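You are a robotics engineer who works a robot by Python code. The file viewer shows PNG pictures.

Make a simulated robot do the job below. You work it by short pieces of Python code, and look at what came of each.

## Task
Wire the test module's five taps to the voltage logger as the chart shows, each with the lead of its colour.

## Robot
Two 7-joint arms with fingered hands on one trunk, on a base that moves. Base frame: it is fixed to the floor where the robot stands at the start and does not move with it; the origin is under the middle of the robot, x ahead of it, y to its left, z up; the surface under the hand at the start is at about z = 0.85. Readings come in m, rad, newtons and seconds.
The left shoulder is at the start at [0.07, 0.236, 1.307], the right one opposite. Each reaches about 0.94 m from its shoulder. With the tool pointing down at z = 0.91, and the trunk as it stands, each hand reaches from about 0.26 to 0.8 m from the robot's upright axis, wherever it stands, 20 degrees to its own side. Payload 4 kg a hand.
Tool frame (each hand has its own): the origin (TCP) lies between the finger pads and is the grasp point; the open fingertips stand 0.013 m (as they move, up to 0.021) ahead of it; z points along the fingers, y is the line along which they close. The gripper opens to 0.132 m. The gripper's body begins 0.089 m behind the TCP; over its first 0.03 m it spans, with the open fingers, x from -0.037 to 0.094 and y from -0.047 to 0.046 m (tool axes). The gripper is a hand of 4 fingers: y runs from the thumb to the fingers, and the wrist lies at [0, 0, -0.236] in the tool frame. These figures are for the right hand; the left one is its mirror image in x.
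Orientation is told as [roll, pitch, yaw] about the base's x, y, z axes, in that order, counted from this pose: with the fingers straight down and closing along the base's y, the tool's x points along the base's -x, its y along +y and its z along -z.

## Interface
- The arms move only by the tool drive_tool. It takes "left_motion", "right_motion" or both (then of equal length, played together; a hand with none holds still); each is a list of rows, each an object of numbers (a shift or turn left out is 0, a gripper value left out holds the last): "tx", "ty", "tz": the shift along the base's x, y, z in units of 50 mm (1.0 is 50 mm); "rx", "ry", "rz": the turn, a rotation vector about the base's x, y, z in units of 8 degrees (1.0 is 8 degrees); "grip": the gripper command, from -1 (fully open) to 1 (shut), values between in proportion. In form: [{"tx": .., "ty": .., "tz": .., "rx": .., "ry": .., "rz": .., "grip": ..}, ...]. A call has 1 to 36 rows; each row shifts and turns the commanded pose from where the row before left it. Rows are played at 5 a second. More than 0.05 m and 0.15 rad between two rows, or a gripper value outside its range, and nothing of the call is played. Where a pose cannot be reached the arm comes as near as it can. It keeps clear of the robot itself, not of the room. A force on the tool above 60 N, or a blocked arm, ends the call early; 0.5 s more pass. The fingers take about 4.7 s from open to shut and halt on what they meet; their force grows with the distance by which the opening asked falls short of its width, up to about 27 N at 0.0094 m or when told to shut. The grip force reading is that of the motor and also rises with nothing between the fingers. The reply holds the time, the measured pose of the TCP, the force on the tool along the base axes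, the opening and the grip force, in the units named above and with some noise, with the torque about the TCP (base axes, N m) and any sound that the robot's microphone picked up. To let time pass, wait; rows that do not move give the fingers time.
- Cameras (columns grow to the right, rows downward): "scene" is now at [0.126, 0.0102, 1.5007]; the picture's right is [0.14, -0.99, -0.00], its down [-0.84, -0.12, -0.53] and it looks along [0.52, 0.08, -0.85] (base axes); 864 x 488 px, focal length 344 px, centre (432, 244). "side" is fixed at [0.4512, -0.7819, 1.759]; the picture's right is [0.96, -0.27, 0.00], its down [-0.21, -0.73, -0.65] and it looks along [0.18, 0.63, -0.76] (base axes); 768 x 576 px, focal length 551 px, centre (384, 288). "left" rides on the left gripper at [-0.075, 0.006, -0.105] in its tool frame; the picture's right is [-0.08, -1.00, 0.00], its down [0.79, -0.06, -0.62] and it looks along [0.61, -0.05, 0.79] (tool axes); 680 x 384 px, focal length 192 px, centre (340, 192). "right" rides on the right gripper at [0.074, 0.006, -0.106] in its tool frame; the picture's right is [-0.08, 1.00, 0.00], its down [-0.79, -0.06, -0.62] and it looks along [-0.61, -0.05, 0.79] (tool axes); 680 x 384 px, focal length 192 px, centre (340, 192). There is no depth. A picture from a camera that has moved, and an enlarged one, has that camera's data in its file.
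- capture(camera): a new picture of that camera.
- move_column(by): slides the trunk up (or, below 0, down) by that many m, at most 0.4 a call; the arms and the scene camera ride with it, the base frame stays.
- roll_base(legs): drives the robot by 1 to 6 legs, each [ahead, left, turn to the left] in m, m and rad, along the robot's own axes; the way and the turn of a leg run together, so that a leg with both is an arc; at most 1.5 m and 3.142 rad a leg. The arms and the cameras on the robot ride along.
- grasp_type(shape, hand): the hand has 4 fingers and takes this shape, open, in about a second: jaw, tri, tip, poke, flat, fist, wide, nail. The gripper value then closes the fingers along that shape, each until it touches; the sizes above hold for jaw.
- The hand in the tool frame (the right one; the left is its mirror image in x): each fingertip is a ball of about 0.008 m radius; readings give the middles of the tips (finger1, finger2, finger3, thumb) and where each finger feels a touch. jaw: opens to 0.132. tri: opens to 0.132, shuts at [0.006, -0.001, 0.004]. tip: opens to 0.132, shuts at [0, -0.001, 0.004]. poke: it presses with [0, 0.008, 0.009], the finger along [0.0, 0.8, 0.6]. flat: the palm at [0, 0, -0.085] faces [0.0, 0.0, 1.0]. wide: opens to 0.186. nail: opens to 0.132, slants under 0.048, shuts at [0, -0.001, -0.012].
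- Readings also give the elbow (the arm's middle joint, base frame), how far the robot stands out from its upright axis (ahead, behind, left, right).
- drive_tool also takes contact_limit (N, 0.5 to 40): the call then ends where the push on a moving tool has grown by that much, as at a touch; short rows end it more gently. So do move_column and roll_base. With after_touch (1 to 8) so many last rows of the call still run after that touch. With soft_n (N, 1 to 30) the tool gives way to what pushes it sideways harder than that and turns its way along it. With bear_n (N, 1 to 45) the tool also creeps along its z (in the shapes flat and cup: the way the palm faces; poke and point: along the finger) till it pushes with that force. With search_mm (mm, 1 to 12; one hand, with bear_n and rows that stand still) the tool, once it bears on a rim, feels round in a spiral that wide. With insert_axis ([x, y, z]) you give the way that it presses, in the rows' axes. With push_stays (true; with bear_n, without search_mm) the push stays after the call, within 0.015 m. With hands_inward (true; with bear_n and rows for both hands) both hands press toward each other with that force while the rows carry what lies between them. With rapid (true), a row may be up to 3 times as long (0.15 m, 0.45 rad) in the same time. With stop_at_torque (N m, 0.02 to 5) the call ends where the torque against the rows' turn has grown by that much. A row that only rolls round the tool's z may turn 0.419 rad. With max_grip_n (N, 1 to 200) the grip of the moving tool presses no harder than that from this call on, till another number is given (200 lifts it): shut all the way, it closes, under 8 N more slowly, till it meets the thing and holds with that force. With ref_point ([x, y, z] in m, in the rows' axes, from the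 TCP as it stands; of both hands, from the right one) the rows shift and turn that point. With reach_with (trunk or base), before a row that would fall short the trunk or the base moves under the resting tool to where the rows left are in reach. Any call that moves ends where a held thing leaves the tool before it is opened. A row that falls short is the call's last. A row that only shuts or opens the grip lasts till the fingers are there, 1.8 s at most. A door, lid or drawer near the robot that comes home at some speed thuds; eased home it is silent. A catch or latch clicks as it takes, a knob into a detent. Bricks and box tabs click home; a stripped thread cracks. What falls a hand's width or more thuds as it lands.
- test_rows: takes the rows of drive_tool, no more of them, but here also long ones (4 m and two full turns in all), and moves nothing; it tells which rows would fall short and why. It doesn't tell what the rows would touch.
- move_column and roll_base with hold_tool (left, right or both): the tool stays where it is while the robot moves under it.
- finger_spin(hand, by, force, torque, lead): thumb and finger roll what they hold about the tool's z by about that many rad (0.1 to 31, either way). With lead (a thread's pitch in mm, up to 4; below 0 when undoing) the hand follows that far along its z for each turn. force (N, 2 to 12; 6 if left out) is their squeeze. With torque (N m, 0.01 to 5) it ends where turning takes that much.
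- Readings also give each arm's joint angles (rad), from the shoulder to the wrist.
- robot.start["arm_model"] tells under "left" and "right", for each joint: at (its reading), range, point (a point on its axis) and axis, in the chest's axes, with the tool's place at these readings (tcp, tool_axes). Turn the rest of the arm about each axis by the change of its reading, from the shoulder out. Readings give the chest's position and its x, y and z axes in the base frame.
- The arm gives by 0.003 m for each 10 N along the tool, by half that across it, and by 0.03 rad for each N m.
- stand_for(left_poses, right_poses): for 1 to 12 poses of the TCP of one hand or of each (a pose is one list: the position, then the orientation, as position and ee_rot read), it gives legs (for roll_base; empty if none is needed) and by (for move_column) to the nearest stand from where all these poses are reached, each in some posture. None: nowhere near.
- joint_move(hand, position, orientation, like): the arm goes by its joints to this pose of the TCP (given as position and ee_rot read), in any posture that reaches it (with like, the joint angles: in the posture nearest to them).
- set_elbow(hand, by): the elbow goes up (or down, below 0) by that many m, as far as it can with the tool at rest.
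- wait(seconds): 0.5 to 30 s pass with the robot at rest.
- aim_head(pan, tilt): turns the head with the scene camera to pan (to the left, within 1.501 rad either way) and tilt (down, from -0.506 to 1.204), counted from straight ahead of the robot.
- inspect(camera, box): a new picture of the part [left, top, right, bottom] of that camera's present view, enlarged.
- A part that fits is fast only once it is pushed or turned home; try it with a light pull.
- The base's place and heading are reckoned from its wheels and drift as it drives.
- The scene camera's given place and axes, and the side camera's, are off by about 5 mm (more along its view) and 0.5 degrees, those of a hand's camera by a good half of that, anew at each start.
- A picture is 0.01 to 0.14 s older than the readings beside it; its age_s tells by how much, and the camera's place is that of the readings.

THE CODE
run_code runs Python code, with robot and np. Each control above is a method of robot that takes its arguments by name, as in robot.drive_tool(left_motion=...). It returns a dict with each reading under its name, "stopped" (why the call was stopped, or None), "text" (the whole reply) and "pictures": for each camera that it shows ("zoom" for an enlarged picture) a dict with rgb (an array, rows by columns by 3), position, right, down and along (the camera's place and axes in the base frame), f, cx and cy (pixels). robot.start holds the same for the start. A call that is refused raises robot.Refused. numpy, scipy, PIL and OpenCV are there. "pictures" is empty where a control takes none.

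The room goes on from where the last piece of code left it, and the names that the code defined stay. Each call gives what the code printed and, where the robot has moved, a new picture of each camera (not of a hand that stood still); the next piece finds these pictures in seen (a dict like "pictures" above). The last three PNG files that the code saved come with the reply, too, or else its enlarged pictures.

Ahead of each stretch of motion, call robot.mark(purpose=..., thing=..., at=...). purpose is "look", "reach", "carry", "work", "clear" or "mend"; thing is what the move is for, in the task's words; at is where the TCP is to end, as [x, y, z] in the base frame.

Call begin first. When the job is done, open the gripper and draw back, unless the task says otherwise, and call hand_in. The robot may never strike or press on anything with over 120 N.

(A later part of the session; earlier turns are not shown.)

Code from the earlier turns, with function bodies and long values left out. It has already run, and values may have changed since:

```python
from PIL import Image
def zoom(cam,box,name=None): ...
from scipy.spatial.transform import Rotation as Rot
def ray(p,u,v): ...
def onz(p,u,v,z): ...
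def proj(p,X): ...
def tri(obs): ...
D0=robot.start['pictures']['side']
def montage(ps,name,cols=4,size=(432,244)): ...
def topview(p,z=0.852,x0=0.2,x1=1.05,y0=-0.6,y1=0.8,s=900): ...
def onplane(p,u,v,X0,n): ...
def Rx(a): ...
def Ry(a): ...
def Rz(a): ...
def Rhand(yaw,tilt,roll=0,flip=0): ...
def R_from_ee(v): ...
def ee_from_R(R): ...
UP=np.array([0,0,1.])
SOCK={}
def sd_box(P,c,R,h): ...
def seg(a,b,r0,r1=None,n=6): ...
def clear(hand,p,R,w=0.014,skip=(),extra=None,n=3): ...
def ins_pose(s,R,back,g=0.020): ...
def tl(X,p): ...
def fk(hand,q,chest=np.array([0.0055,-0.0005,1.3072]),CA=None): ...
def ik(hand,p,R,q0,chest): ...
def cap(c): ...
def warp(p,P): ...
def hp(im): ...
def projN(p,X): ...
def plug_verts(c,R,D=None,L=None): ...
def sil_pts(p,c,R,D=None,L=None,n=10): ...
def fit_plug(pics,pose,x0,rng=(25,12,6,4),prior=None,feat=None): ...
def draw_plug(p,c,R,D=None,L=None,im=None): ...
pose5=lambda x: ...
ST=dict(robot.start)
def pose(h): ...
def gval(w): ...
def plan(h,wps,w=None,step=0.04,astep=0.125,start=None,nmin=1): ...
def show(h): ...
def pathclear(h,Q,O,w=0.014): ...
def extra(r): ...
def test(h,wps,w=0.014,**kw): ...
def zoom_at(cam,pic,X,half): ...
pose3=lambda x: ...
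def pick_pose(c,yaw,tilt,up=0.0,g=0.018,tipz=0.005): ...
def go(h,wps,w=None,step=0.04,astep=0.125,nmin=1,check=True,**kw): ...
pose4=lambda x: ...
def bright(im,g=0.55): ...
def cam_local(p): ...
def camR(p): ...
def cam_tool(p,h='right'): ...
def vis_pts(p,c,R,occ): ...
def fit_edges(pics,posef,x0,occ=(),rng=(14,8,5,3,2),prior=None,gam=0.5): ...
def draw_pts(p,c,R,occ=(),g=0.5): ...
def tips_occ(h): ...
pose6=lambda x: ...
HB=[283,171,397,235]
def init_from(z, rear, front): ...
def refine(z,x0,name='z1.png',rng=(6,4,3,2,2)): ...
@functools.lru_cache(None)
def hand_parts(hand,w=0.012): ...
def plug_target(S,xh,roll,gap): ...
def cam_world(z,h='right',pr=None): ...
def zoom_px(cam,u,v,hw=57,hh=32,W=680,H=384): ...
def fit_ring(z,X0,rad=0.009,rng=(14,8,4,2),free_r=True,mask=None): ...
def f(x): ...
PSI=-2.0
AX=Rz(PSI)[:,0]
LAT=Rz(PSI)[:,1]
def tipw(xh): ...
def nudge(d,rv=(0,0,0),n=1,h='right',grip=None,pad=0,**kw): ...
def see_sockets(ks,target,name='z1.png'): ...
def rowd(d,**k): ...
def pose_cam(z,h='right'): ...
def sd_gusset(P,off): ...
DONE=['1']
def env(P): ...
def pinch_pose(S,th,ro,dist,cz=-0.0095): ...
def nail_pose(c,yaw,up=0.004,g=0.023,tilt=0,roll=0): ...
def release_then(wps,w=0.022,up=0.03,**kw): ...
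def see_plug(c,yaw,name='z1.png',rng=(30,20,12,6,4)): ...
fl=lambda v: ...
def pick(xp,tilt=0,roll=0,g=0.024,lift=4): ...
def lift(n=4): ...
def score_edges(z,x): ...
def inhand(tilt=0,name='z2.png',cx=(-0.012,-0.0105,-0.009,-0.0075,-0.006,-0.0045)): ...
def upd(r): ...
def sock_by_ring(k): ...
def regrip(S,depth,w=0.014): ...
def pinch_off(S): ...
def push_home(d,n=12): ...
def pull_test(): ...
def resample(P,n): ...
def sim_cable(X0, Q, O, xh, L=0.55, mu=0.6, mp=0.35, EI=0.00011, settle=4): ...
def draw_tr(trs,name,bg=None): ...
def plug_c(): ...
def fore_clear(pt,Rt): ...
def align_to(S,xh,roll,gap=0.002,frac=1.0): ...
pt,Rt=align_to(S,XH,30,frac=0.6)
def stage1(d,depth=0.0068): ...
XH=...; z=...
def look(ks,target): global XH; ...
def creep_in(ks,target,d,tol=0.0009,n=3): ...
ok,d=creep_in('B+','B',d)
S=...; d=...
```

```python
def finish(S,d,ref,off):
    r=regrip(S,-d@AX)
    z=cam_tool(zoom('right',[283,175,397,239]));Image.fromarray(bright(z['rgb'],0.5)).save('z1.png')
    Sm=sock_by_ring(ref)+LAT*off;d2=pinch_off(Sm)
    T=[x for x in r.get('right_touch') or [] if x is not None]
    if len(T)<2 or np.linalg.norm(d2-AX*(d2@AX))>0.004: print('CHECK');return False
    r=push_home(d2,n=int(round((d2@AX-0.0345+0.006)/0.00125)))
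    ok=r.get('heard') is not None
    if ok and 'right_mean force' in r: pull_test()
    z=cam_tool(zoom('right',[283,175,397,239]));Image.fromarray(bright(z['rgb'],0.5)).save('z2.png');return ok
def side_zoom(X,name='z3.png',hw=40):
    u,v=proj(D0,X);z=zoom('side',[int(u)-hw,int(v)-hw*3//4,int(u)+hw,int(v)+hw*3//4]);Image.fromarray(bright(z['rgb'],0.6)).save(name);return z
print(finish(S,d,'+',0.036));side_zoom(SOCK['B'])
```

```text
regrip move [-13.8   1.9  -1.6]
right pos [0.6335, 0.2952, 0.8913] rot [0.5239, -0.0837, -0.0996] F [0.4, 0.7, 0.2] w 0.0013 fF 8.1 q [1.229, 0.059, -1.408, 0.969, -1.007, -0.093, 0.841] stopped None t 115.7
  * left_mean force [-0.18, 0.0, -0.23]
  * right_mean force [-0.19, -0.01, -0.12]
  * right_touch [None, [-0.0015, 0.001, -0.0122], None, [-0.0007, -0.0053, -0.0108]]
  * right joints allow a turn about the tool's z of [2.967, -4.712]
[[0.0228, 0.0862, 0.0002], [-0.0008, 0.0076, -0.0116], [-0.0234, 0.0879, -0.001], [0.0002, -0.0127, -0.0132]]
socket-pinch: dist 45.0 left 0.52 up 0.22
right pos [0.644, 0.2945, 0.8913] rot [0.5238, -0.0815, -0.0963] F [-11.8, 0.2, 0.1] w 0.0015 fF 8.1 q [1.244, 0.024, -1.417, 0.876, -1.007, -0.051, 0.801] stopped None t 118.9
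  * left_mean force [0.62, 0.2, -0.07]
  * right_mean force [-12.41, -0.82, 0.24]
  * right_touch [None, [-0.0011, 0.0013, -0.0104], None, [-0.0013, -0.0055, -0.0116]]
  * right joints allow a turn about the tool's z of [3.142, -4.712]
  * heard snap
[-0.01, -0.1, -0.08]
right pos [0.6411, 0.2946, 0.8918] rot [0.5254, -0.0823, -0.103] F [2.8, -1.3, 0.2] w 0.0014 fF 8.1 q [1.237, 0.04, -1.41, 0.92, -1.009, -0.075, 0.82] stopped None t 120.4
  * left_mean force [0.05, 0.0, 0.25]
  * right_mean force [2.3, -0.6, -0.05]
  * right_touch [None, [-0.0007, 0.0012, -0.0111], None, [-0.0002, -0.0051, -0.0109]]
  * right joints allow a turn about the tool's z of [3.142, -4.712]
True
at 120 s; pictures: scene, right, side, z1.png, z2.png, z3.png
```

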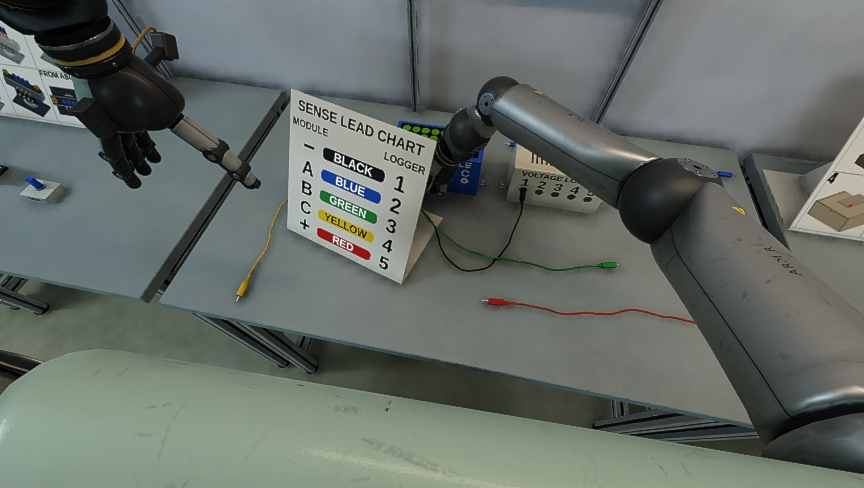

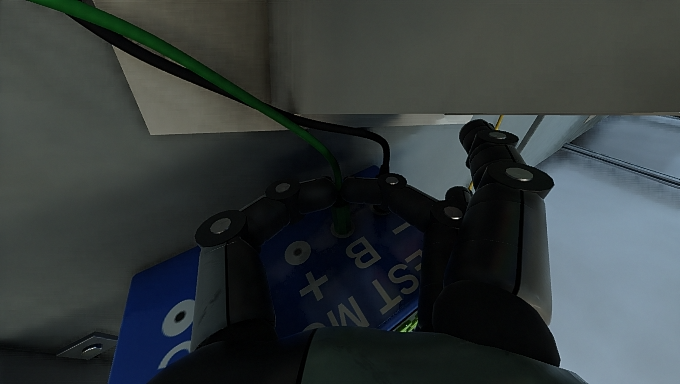

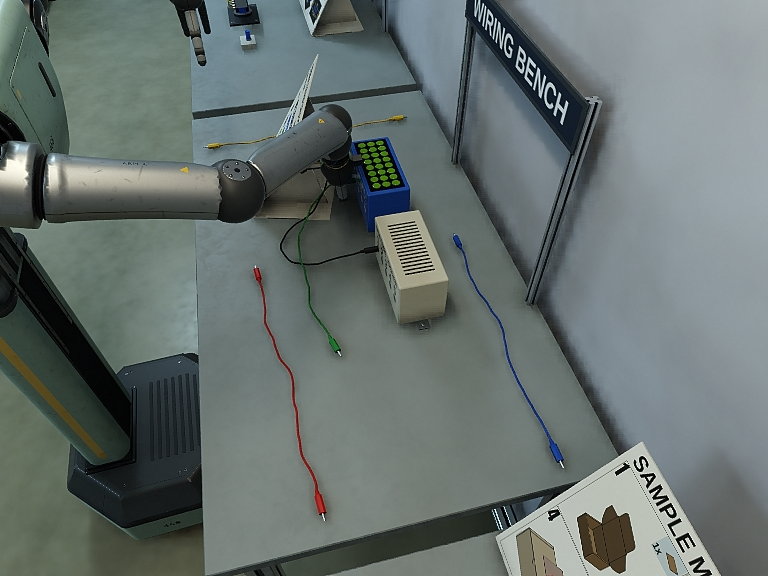

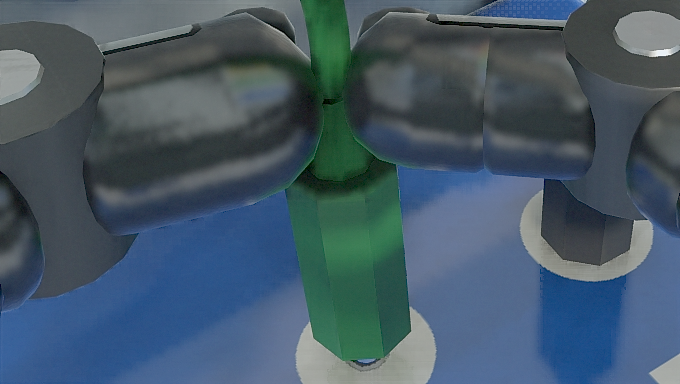

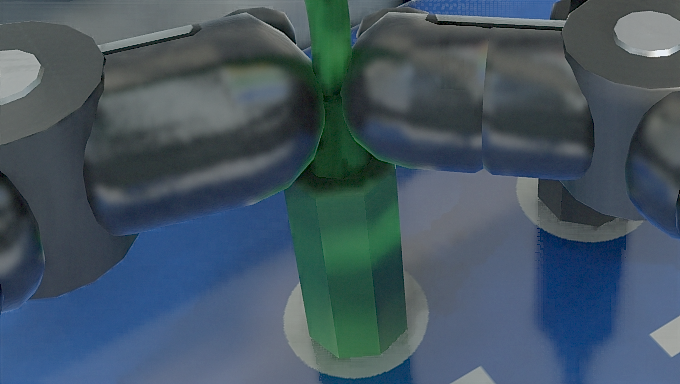

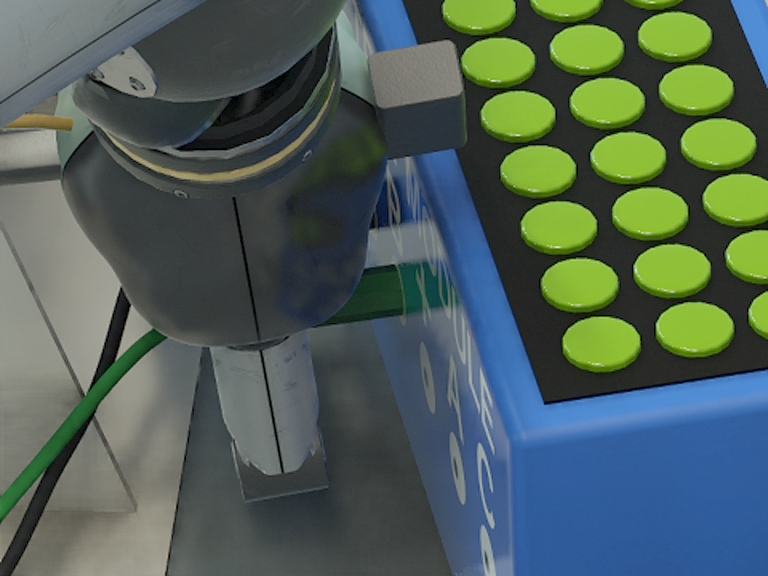

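```python
def leave_and_reach(what,thing,cP,yaw,mids,roll,tilt=3,proll=1,side=0.05,dry=False):
    p,R=pose('right');zr=Rz(PSI)@Rx(roll)@UP
    pp,Rp=nail_pose(cP,yaw,up=0.035,tilt=tilt,roll=proll)
    wpo=[(p+zr*0.02-AX*0.002,R),(p+zr*0.03-AX*0.008-LAT*side+UP*0.012,R)]+mids+[(pp,Rp)]
    rows,Q,O=plan('right',wpo,step=0.04);cl=[clear('right',q,o,0.02)[0] for q,o in zip(Q,O)];print(len(rows),cl[:4],min(cl[1:]),[fore_clear(q,o) for q,o in zip(Q[:3],O[:3])])
    t=robot.test_rows(right_motion=rows[:36])['text']
    if 'every row is in reach' not in t or dry: print(t);return None
    assert min(cl[1:])[0]>4
    robot.mark(purpose='clear',thing=what,at=fl(wpo[1][0]))
    r=upd(robot.drive_tool(right_motion=[{'grip':gval(0.021)}]))
    robot.mark(purpose='reach',thing=thing,at=fl(nail_pose(cP,yaw,up=0)[0]))
    r=upd(robot.drive_tool(right_motion=rows));show('right');extra(r);print(r['right_fingertips'])
    return see_plug(cP,yaw)
xp=leave_and_reach('green plug in module tap B','red lead, first plug',np.array([0.405,0.080]),93,[([0.52,0.11,0.96],Rhand(35,5,12)),([0.415,0.075,0.91],Rhand(88,3,1))],30)
DONE.append('B');side_zoom(SOCK['B']);
```

```text
19 [(5.9, 'spare', 'module'), (6.8, 'spare', 'module'), (9.9, 'spare', 'module'), (19.1, 'spare', 'module')] (6.8, 'spare', 'module') [(26.1, 'board'), (28.6, 'board'), (48.7, 'board')]
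right pos [0.4018, 0.0714, 0.8835] rot [0.0192, -0.0526, 1.6231] F [-0.2, -0.4, 0.3] w 0.0222 fF 0.0 q [1.593, 0.461, -1.974, 2.04, -1.157, -0.134, -0.077] stopped None t 125.9
  * right joints allow a turn about the tool's z of [3.142, -3.142]
[[0.0232, 0.1033, -0.0123], [-0.0001, 0.0191, -0.0111], [-0.0226, 0.1019, -0.011], [0.0005, -0.0205, -0.0121]]
plug [ 0.4038  0.0791 93.8145] 0.51 free z [ 0.4038  0.0784  0.8562 93.716 ] 0.52
at 126 s; pictures: scene, right, side, z1.png, z3.png
```

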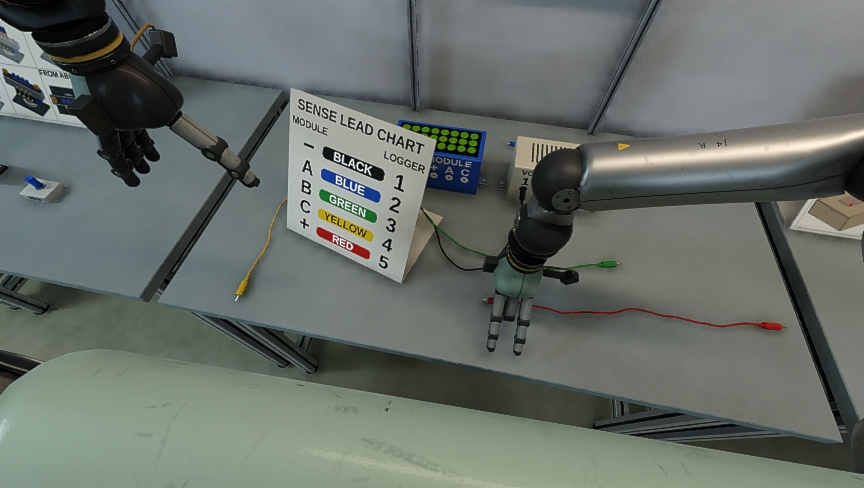

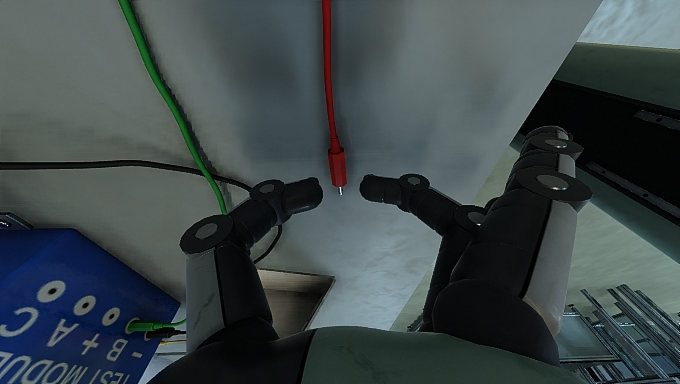

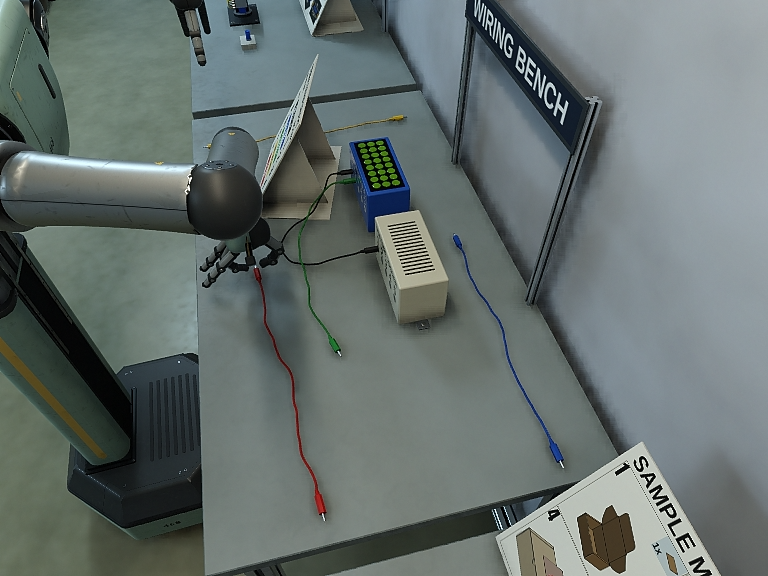

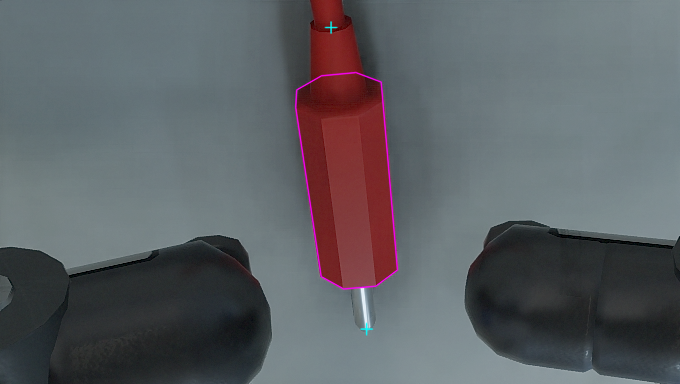

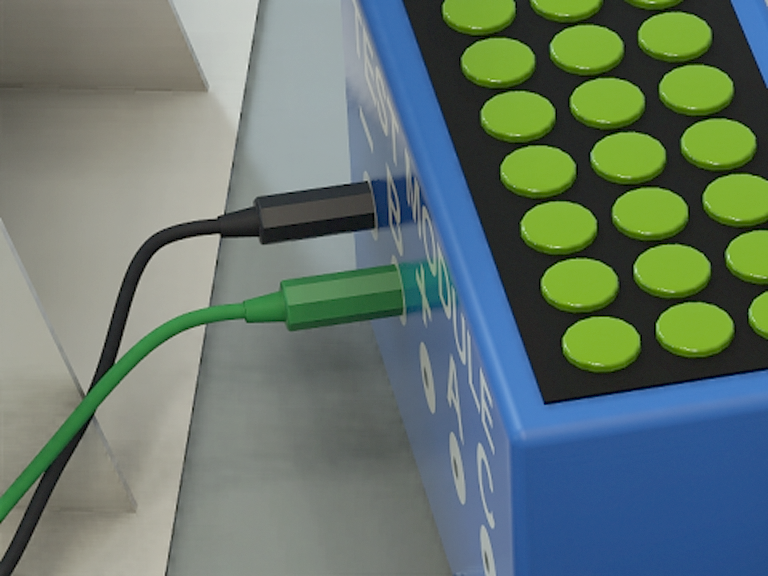

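```python
r=pick(xp,tilt=3,roll=1,g=0.0255)
robot.mark(purpose='carry',thing='red lead to module tap +',at=[0.635,0.256,0.893])
r=lift()
XH=inhand(3)
X0=resample([plug_c(),[0.405,-0.05,0.86],[0.43,-0.19,0.852],[0.425,-0.33,0.852],[0.439,-0.458,0.852]],28)
ptB,RtB=plug_target(SOCK['+'],XH,27,0.007)
trs=[];WP=[]
for mid in ([([0.48,0.11,0.98],Rhand(45,5,15))],
            [([0.37,0.16,1.02],Rhand(70,10,10)),([0.46,0.10,1.03],Rhand(30,10,20))],
            [([0.35,0.16,1.10],Rhand(70,20,10)),([0.46,0.10,1.08],Rhand(30,15,20))]):
    wp=mid+[([0.605,0.17,0.95],RtB),(ptB,RtB)];rows,Q,O=plan('right',wp,step=0.04,astep=0.13);WP.append(wp)
    print(len(rows),pathclear('right',Q,O,0.012),robot.test_rows(right_motion=rows[:36])['text'][:60])
    trs.append(sim_cable(X0,Q,O,XH))
draw_tr(trs,'z1.png')
```

```text
* right joints allow a turn about the tool's z of [3.142, -2.967]
right pos [0.404, 0.0702, 0.8473] rot [0.0158, -0.0506, 1.6417] F [-0.7, 0.3, 0.3] w 0.0222 fF 0.0 q [1.525, 0.447, -2.012, 1.974, -1.108, -0.194, -0.152] stopped None t 127.1
  err mm [ 1.   1.  -1.8] deg [-0.09 -0.1   0.3 ]
right pos [0.4043, 0.0703, 0.8473] rot [0.0141, -0.0507, 1.6421] F [-1.1, -0.2, 2.4] w 0.0203 fF 0.0 q [1.525, 0.447, -2.012, 1.972, -1.108, -0.195, -0.154] stopped None t 128.4
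[None, [0.0054, 0.0127, -0.0034], None, [0.0028, -0.0181, -0.0023]]
right pos [0.4031, 0.0702, 0.8479] rot [0.0299, -0.0511, 1.6412] F [-2.5, -0.8, 4.8] w 0.0087 fF 5.0 q [1.524, 0.447, -2.011, 1.965, -1.11, -0.176, -0.161] stopped None t 130.2
[[0.0225, 0.097, -0.0015], [0.0002, 0.0039, -0.0111], [-0.0227, 0.0943, 0.0013], [0.0, -0.0079, -0.0117]] [[0.0229, 0.0974, -0.0085], [-0.0004, 0.0102, -0.0109], [-0.0231, 0.0944, -0.0045], [-0.0003, -0.0141, -0.0129]]
right pos [0.405, 0.0703, 0.8802] rot [0.0178, -0.0506, 1.6431] F [-0.9, 1.0, 0.2] w 0.0087 fF 4.6 q [1.58, 0.464, -1.97, 2.025, -1.159, -0.143, -0.112] stopped None t 131.4
[None, [0.0, 0.004, -0.0113], None, [-0.0004, -0.0081, -0.0121]] [[0.0231, 0.0839, 0.0006], [-0.0004, 0.0102, -0.0109], [-0.0224, 0.0821, 0.0018], [-0.0003, -0.0141, -0.0129]]
[np.float64(1.495), np.float64(1.494), np.float64(1.494), np.float64(1.293), np.float64(0.916), np.float64(0.842)]
inhand c mm [ -8.4  -1.5 -10.2] yaw,pitch,roll [0.1 4.2 0.2] res 0.02 97 tip [-37.3  -1.4  -8. ]
19 ((8.2, 'finger', 'plugB'), 19) every row is in reach
right fingertips at the last pose, as 
free plug [ 0.466 -0.235  0.852] yaw -108
19 ((8.2, 'finger', 'plugB'), 19) every row is in reach
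right fingertips at the last pose, as 
free plug [ 0.448 -0.228  0.852] yaw -110
25 ((4.1, 'spare', 'board'), 19) every row is in reach
right fingertips at the last pose, as 
free plug [ 0.426 -0.219  0.852] yaw -110
at 131 s; pictures: scene, right, side, z2.png, z1.png
```

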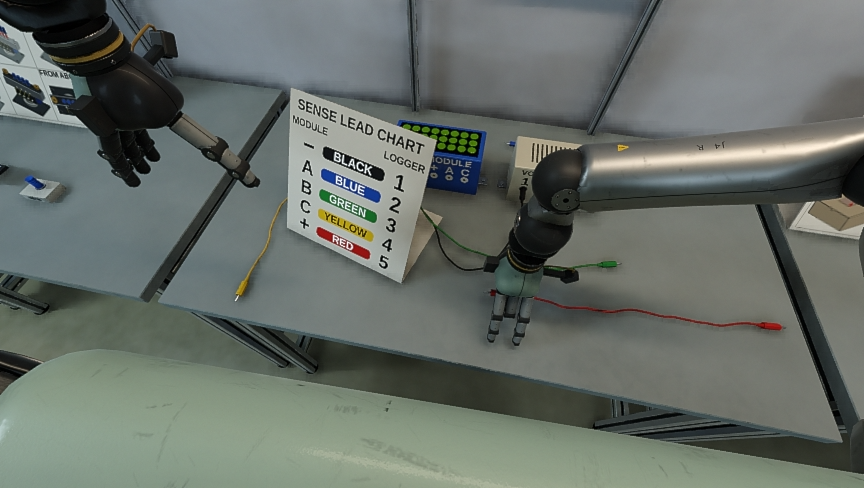

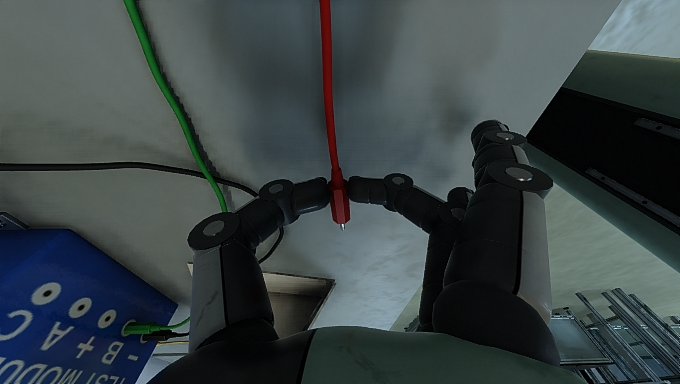

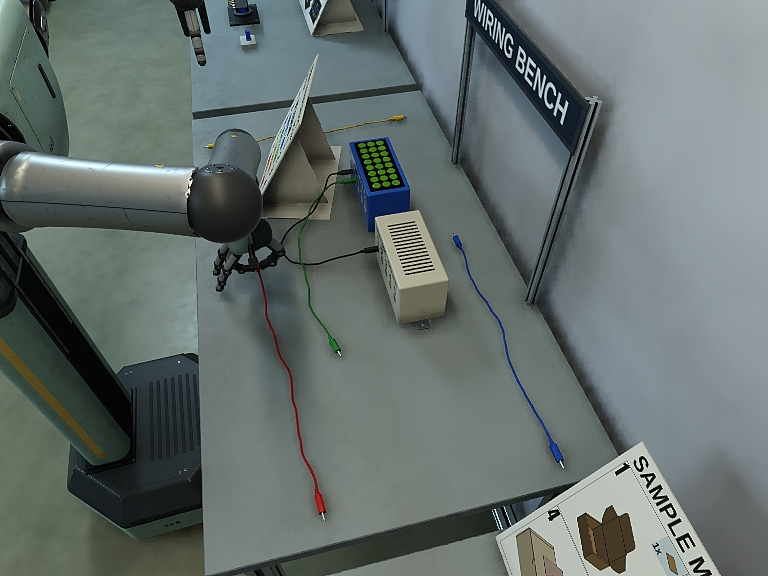

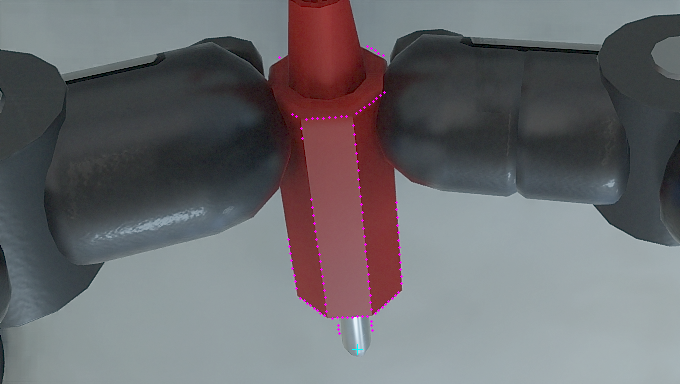

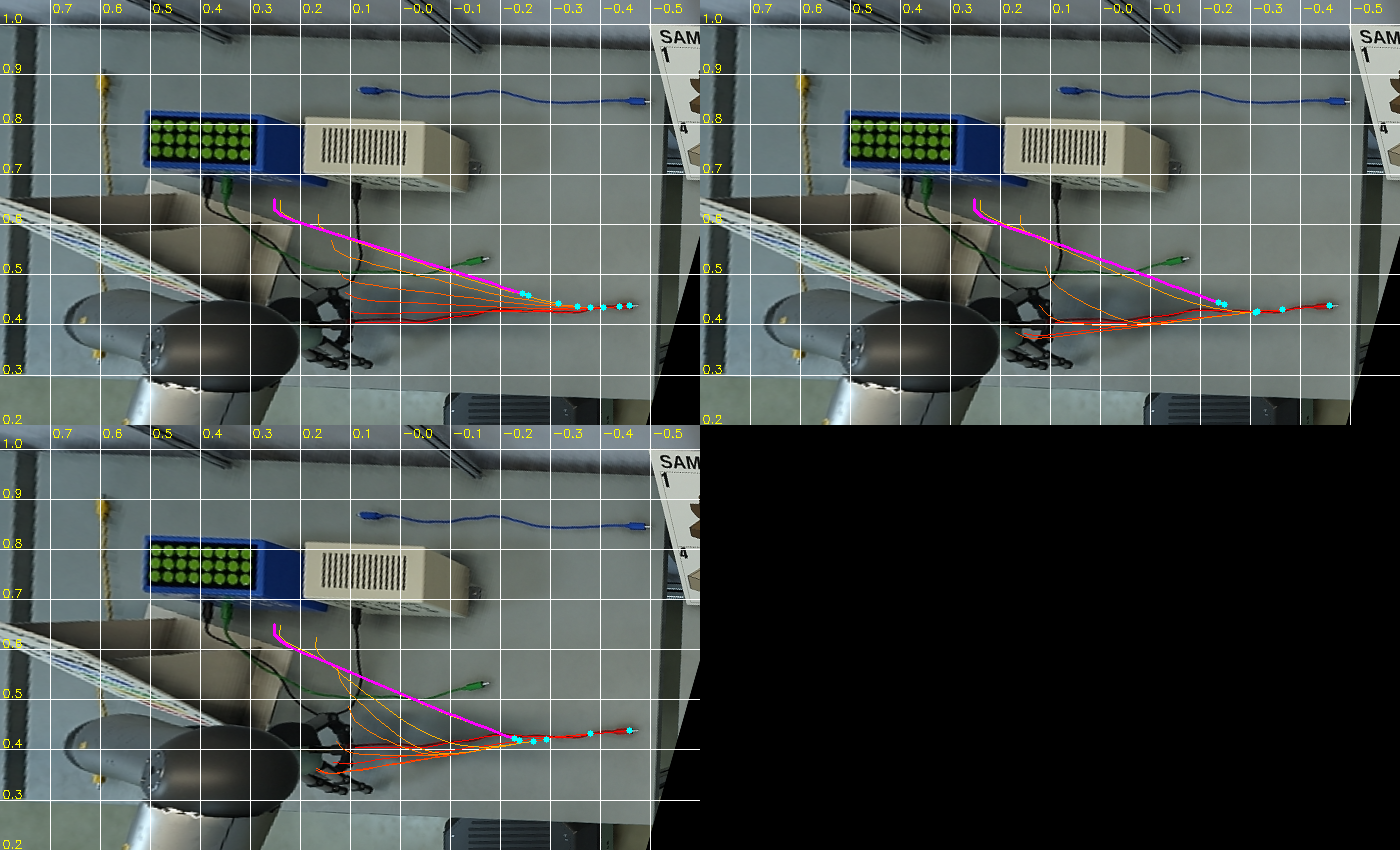

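```python
def refine(z,x0,name='z1.png',rng=(6,4,3,2,2)):
    occ=tips_occ('right');zg=dict(z);rgb=z['rgb'].astype(float);zg['rgb']=0.65*(rgb@[0.3,0.59,0.11])[...,None]+0.35*rgb
    pr=lambda x:np.full(6,(x[2]+x[0]*np.tan(np.radians(x[4]))+0.0092)/0.0015)
    x,res,n=fit_edges([z],pose6,x0,occ,rng=rng,prior=pr);x,res,n=fit_edges([zg],pose6,x,occ,rng=(3,2,2),prior=pr)
    c,R=pose6(x);Image.fromarray(draw_pts(z,c,R,occ)).save(name)
    print('inhand c mm',(x[:3]*1000).round(1),'yaw,pitch,roll',x[3:].round(1),'res',round(res,2),n,'tip',((c+R[:,0]*0.029)*1000).round(1));return x
XH=refine(cam_tool(zoom('right',HB)),XH,'z2.png')
ptB,RtB=plug_target(SOCK['+'],XH,27,0.007);print(fore_clear(ptB,RtB))
wp=WP[1][:-2]+[([0.605,0.17,0.95],RtB),(ptB,RtB)]
r=go('right',wp,step=0.04,astep=0.13)
S,d=look('+A','+')
```

```text
inhand c mm [ -8.5  -1.5 -10. ] yaw,pitch,roll [0.1 4.1 0.3] res 0.11 102 tip [-37.4  -1.5  -8. ]
(46.6, 'board')
  * right_touch [None, [-0.0008, 0.0048, -0.0108], None, [0.0, -0.0074, -0.0117]]
  * right joints allow a turn about the tool's z of [2.967, -4.712]
right pos [0.6332, 0.2594, 0.8893] rot [0.466, -0.064, -0.0737] F [0.3, 0.3, 0.9] w 0.0086 fF 5.0 q [1.389, 0.105, -1.714, 1.038, -0.909, 0.12, 1.014] stopped None t 135.6
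  err mm [ 0.2  1.9 -2.5] deg [-0.37 -0.04 -0.31]
inhand c mm [-9.5 -1.4 -8.9] yaw,pitch,roll [0.9 4.8 0.1] res 0.26 98 tip [-38.4  -1.   -6.4]
   + by ring size [-2.  -0.1  0.1] on plane [ 0.   0.4 -1.2] 0.24
   A by ring size [-2.  -0.1  0.1] on plane [-0.  -0.2 -1.2] 0.25
shift [-2.1 -0.1  0.1] res 0.18 | socket-tip: gap 3.8 left -3.00 up 3.69 | plug yaw 0.7 pitch-up -0.2
at 136 s; pictures: scene, right, side, z2.png, z1.png
```

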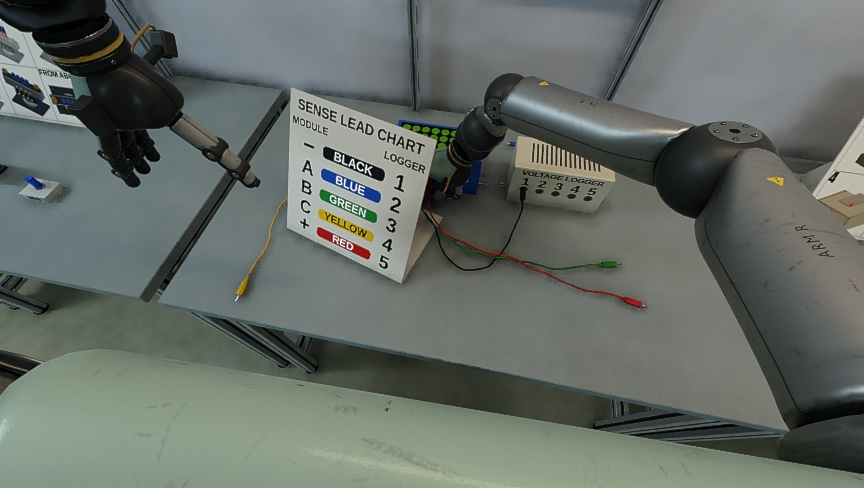

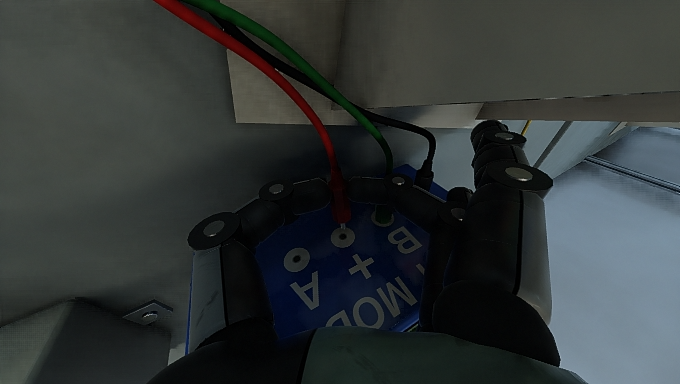

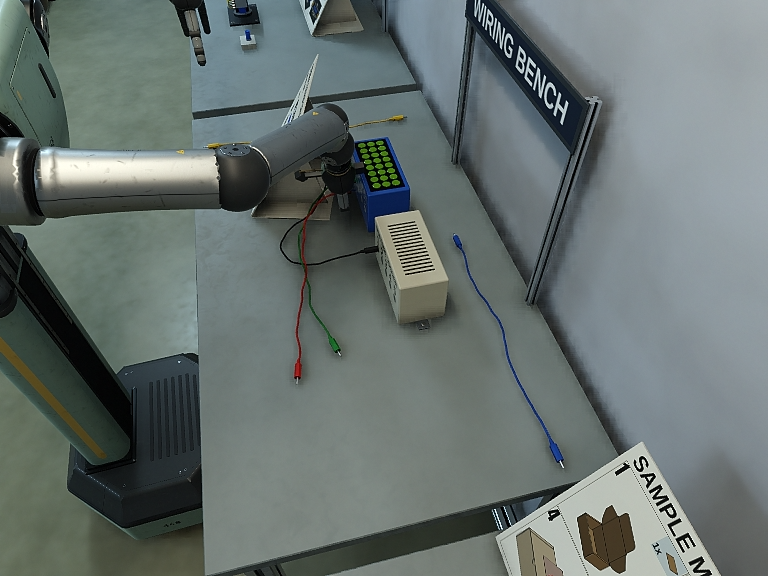

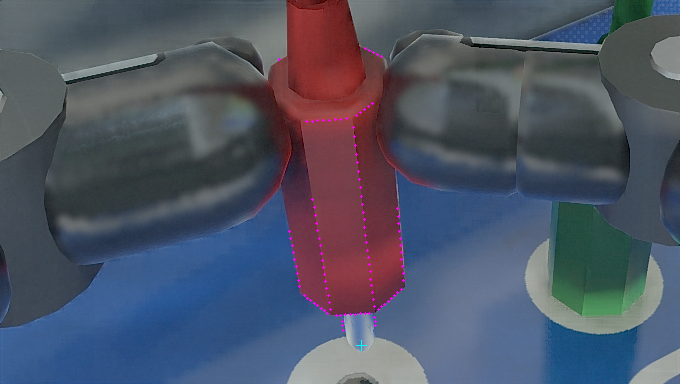

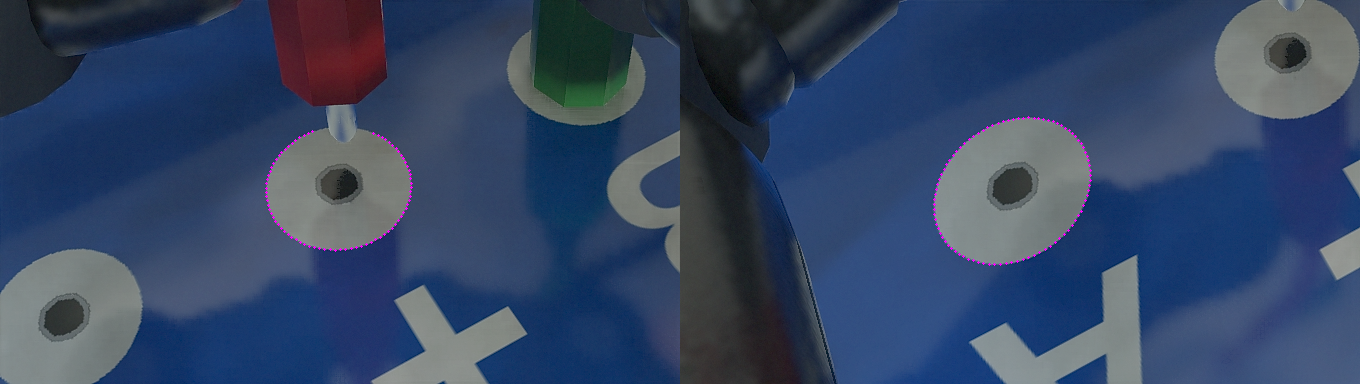

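```python
for k in '-B+AC': SOCK[k]=SOCK[k]+[-0.0008,0.0003,0]
robot.mark(purpose='work',thing='red lead into module tap +',at=[0.643,0.256,0.893])
ok,d=creep_in('+A','+',d)
if ok:
    r=stage1(d,depth=0.0064);S,d=look('+A','+')
```

```text
inhand c mm [-9.5 -1.5 -8.9] yaw,pitch,roll [0.8 4.6 0.1] res 0.26 106 tip [-38.4  -1.   -6.6]
   + by ring size [-0.   0.6  0.3] on plane [0.  0.6 0.3] 0.02
   A by ring size [-0.1  0.6  0.4] on plane [0.  0.6 0.4] 0.24
shift [-0.2  0.6  0.4] res 0.27 | socket-tip: gap 2.4 left 0.98 up 0.07 | plug yaw 0.7 pitch-up -0.0
inhand c mm [-9.3 -1.4 -9.1] yaw,pitch,roll [0.9 4.8 0.1] res 0.25 103 tip [-38.2  -1.   -6.7]
   + by ring size [ 0.6  0.7 -0.2] on plane [0.  0.6 0.2] 0.02
   A by ring size [ 0.5  0.7 -0. ] on plane [0.  0.7 0.3] 0.24
shift [ 0.4  0.7 -0. ] res 0.13 | socket-tip: gap 1.1 left -0.49 up -0.99 | plug yaw 0.7 pitch-up -0.2
inhand c mm [-9.5 -1.4 -8.9] yaw,pitch,roll [0.8 4.7 0.1] res 0.26 104 tip [-38.4  -1.   -6.5]
   + by ring size [ 0.9  0.8 -0.6] on plane [ 0.   0.6 -0. ] 0.23
   A by ring size [ 0.9  0.7 -0.5] on plane [0.  0.8 0. ] 0.25
shift [ 0.7  0.8 -0.5] res 0.24 | socket-tip: gap 1.4 left -0.13 up 0.22 | plug yaw 0.7 pitch-up 0.0
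right pos [0.6432, 0.2551, 0.8932] rot [0.4651, -0.0636, -0.0725] F [-4.5, 0.0, 0.5] w 0.0074 fF 8.1 q [1.396, 0.094, -1.716, 0.993, -0.915, 0.148, 0.99] stopped None t 140.0
  * left_mean force [-0.49, -0.09, 0.34]
  * right_mean force [-3.58, 0.26, -0.07]
  * right_touch [None, [0.0004, 0.0054, -0.0111], None, [0.0004, -0.0082, -0.0127]]
  * right joints allow a turn about the tool's z of [3.142, -4.712]
[0.0, -0.02, 0.03]
inhand c mm [-8.4 -1.  -9.2] yaw,pitch,roll [2.4 6.2 1. ] res 0.26 109 tip [-37.2   0.3  -6. ]
   + by ring size [-0.4 -0.1  0.6] on plane [0.  0.  0.3] 0.24
   A by ring size [-0.6 -0.1  0.9] on plane [-0.  -0.2  0.4] 0.24
shift [-0.5 -0.1  0.8] res 0.29 | socket-tip: gap -4.5 left -0.19 up 0.31 | plug yaw 2.8 pitch-up -0.8
at 140 s; pictures: scene, right, side, z2.png, z1.png
```

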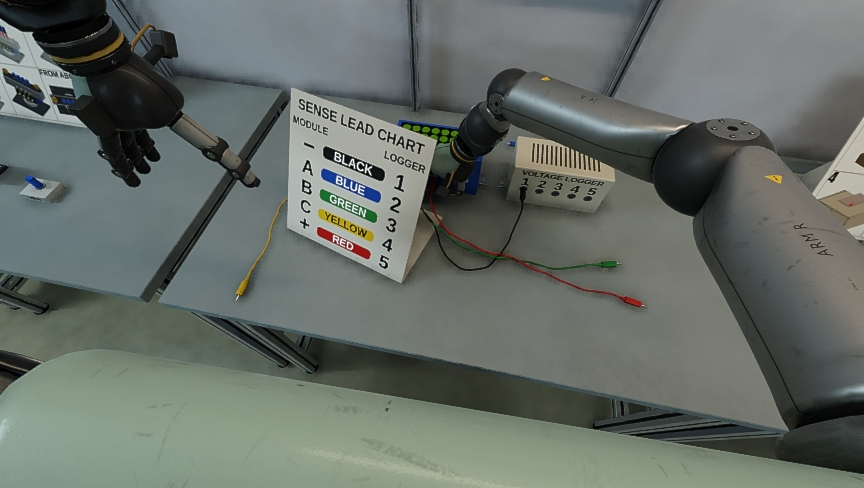

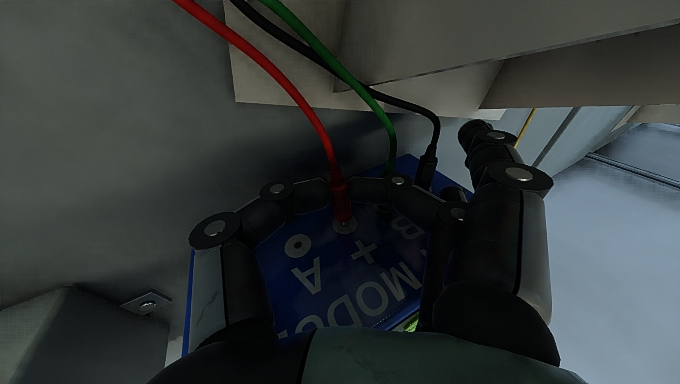

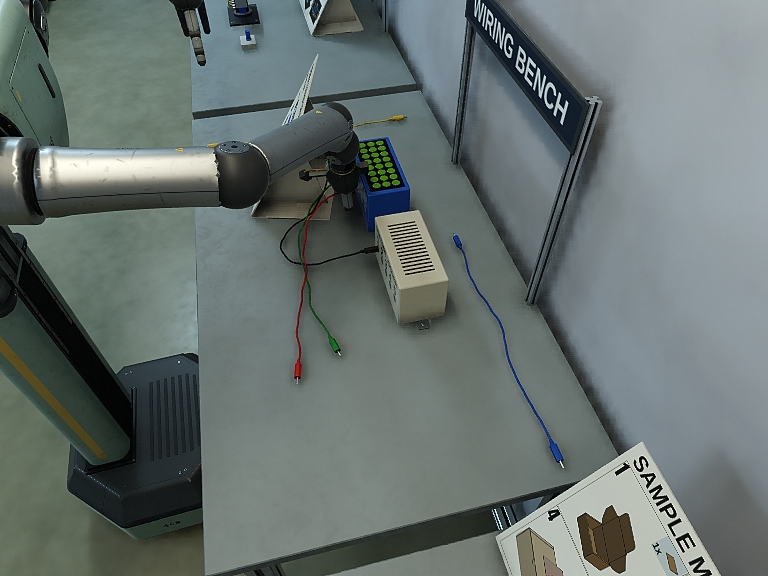

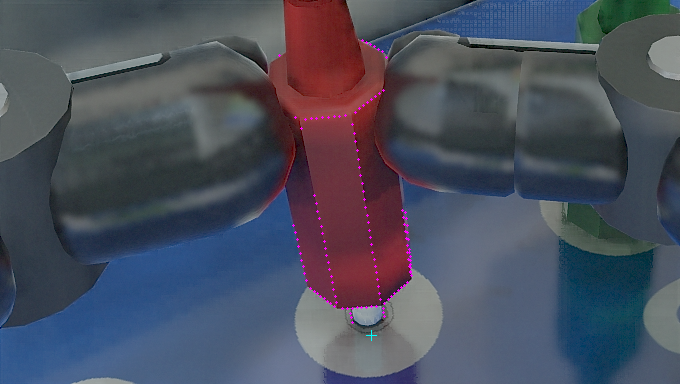

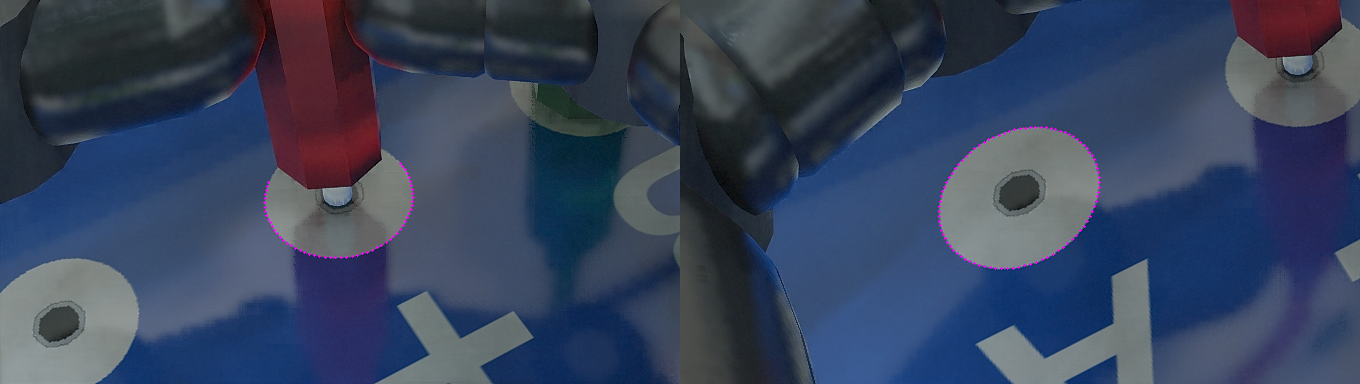

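```python
def deepen(ks,target,d,want=0.0058):
    global S
    if -d@AX<want-0.0004:
        t,a=tipw(XH);c=(a-AX*(a@AX))*0.033*0.7
        r=upd(robot.drive_tool(right_motion=[rowd(c/2+AX*(want+0.001+d@AX)/2)]*2+[{}],contact_limit=6));show('right');extra(r)
        S,d=look(ks,target)
    return d
d=deepen('+A','+',d)
if -d@AX>0.005: print(finish(S,d,'A',0.036))
side_zoom(SOCK['+']);
```

```text
right pos [0.6456, 0.2562, 0.8912] rot [0.4655, -0.0647, -0.0724] F [-3.5, 0.6, -0.2] w 0.0074 fF 8.0 q [1.396, 0.084, -1.719, 0.97, -0.915, 0.157, 0.983] stopped None t 140.8
  * right_touch [None, [-0.0004, 0.0043, -0.0112], None, [-0.0002, -0.0078, -0.0125]]
  * right joints allow a turn about the tool's z of [3.142, -4.712]
inhand c mm [-8.6 -1.1 -9.6] yaw,pitch,roll [1.9 4.2 0.6] res 0.24 111 tip [-37.5  -0.2  -7.5]
   + by ring size [-0.6  0.  -0.3] on plane [ 0.   0.2 -0.7] 0.24
   A by ring size [-0.8 -0.  -0.1] on plane [-0.  -0.1 -0.6] 0.25
shift [-0.8 -0.  -0.1] res 0.27 | socket-tip: gap -7.3 left -0.25 up 0.33 | plug yaw 1.4 pitch-up 0.8
regrip move [-12.6   1.5   0.6]
right pos [0.6345, 0.2581, 0.8939] rot [0.4658, -0.0646, -0.0739] F [0.7, 0.5, 0.7] w 0.0023 fF 4.7 q [1.391, 0.113, -1.702, 1.051, -0.918, 0.113, 1.014] stopped None t 144.3
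  * left_mean force [-0.08, 0.12, -0.27]
  * right_mean force [-0.42, -0.24, -0.02]
  * right_touch [None, [-0.0016, 0.0009, -0.0087], None, [-0.0025, -0.0045, -0.0091]]
  * right joints allow a turn about the tool's z of [2.967, -4.712]
[[0.0236, 0.089, -0.002], [0.0002, 0.007, -0.0105], [-0.0231, 0.0912, -0.0032], [0.0004, -0.0126, -0.0127]]
socket-pinch: dist 42.5 left -0.21 up -0.16
right pos [0.6346, 0.2587, 0.8931] rot [0.4649, -0.0607, -0.0723] F [-4.4, -1.9, 0.4] w 0.0012 fF 5.1 q [1.389, 0.098, -1.703, 1.019, -0.925, 0.129, 1.002] stopped stopped in row 10 (right hand): the force on the tool changed by as much as was asked; the commanded pose now lies on the row's line, as far along as the tool got t 146.7
  * right_touch [None, [-0.0008, 0.0007, -0.0089], None, [-0.0026, -0.0063, -0.009]]
  * right joints allow a turn about the tool's z of [2.967, -4.712]
  * stopped in row 10 (right hand) the force on the tool changed by as much as was asked; the commanded pose now lies on the row's line, as far along as the tool got
[-0.01, -0.02, -0.06]
False
at 147 s; pictures: scene, right, side, z1.png, z2.png, z3.png
```

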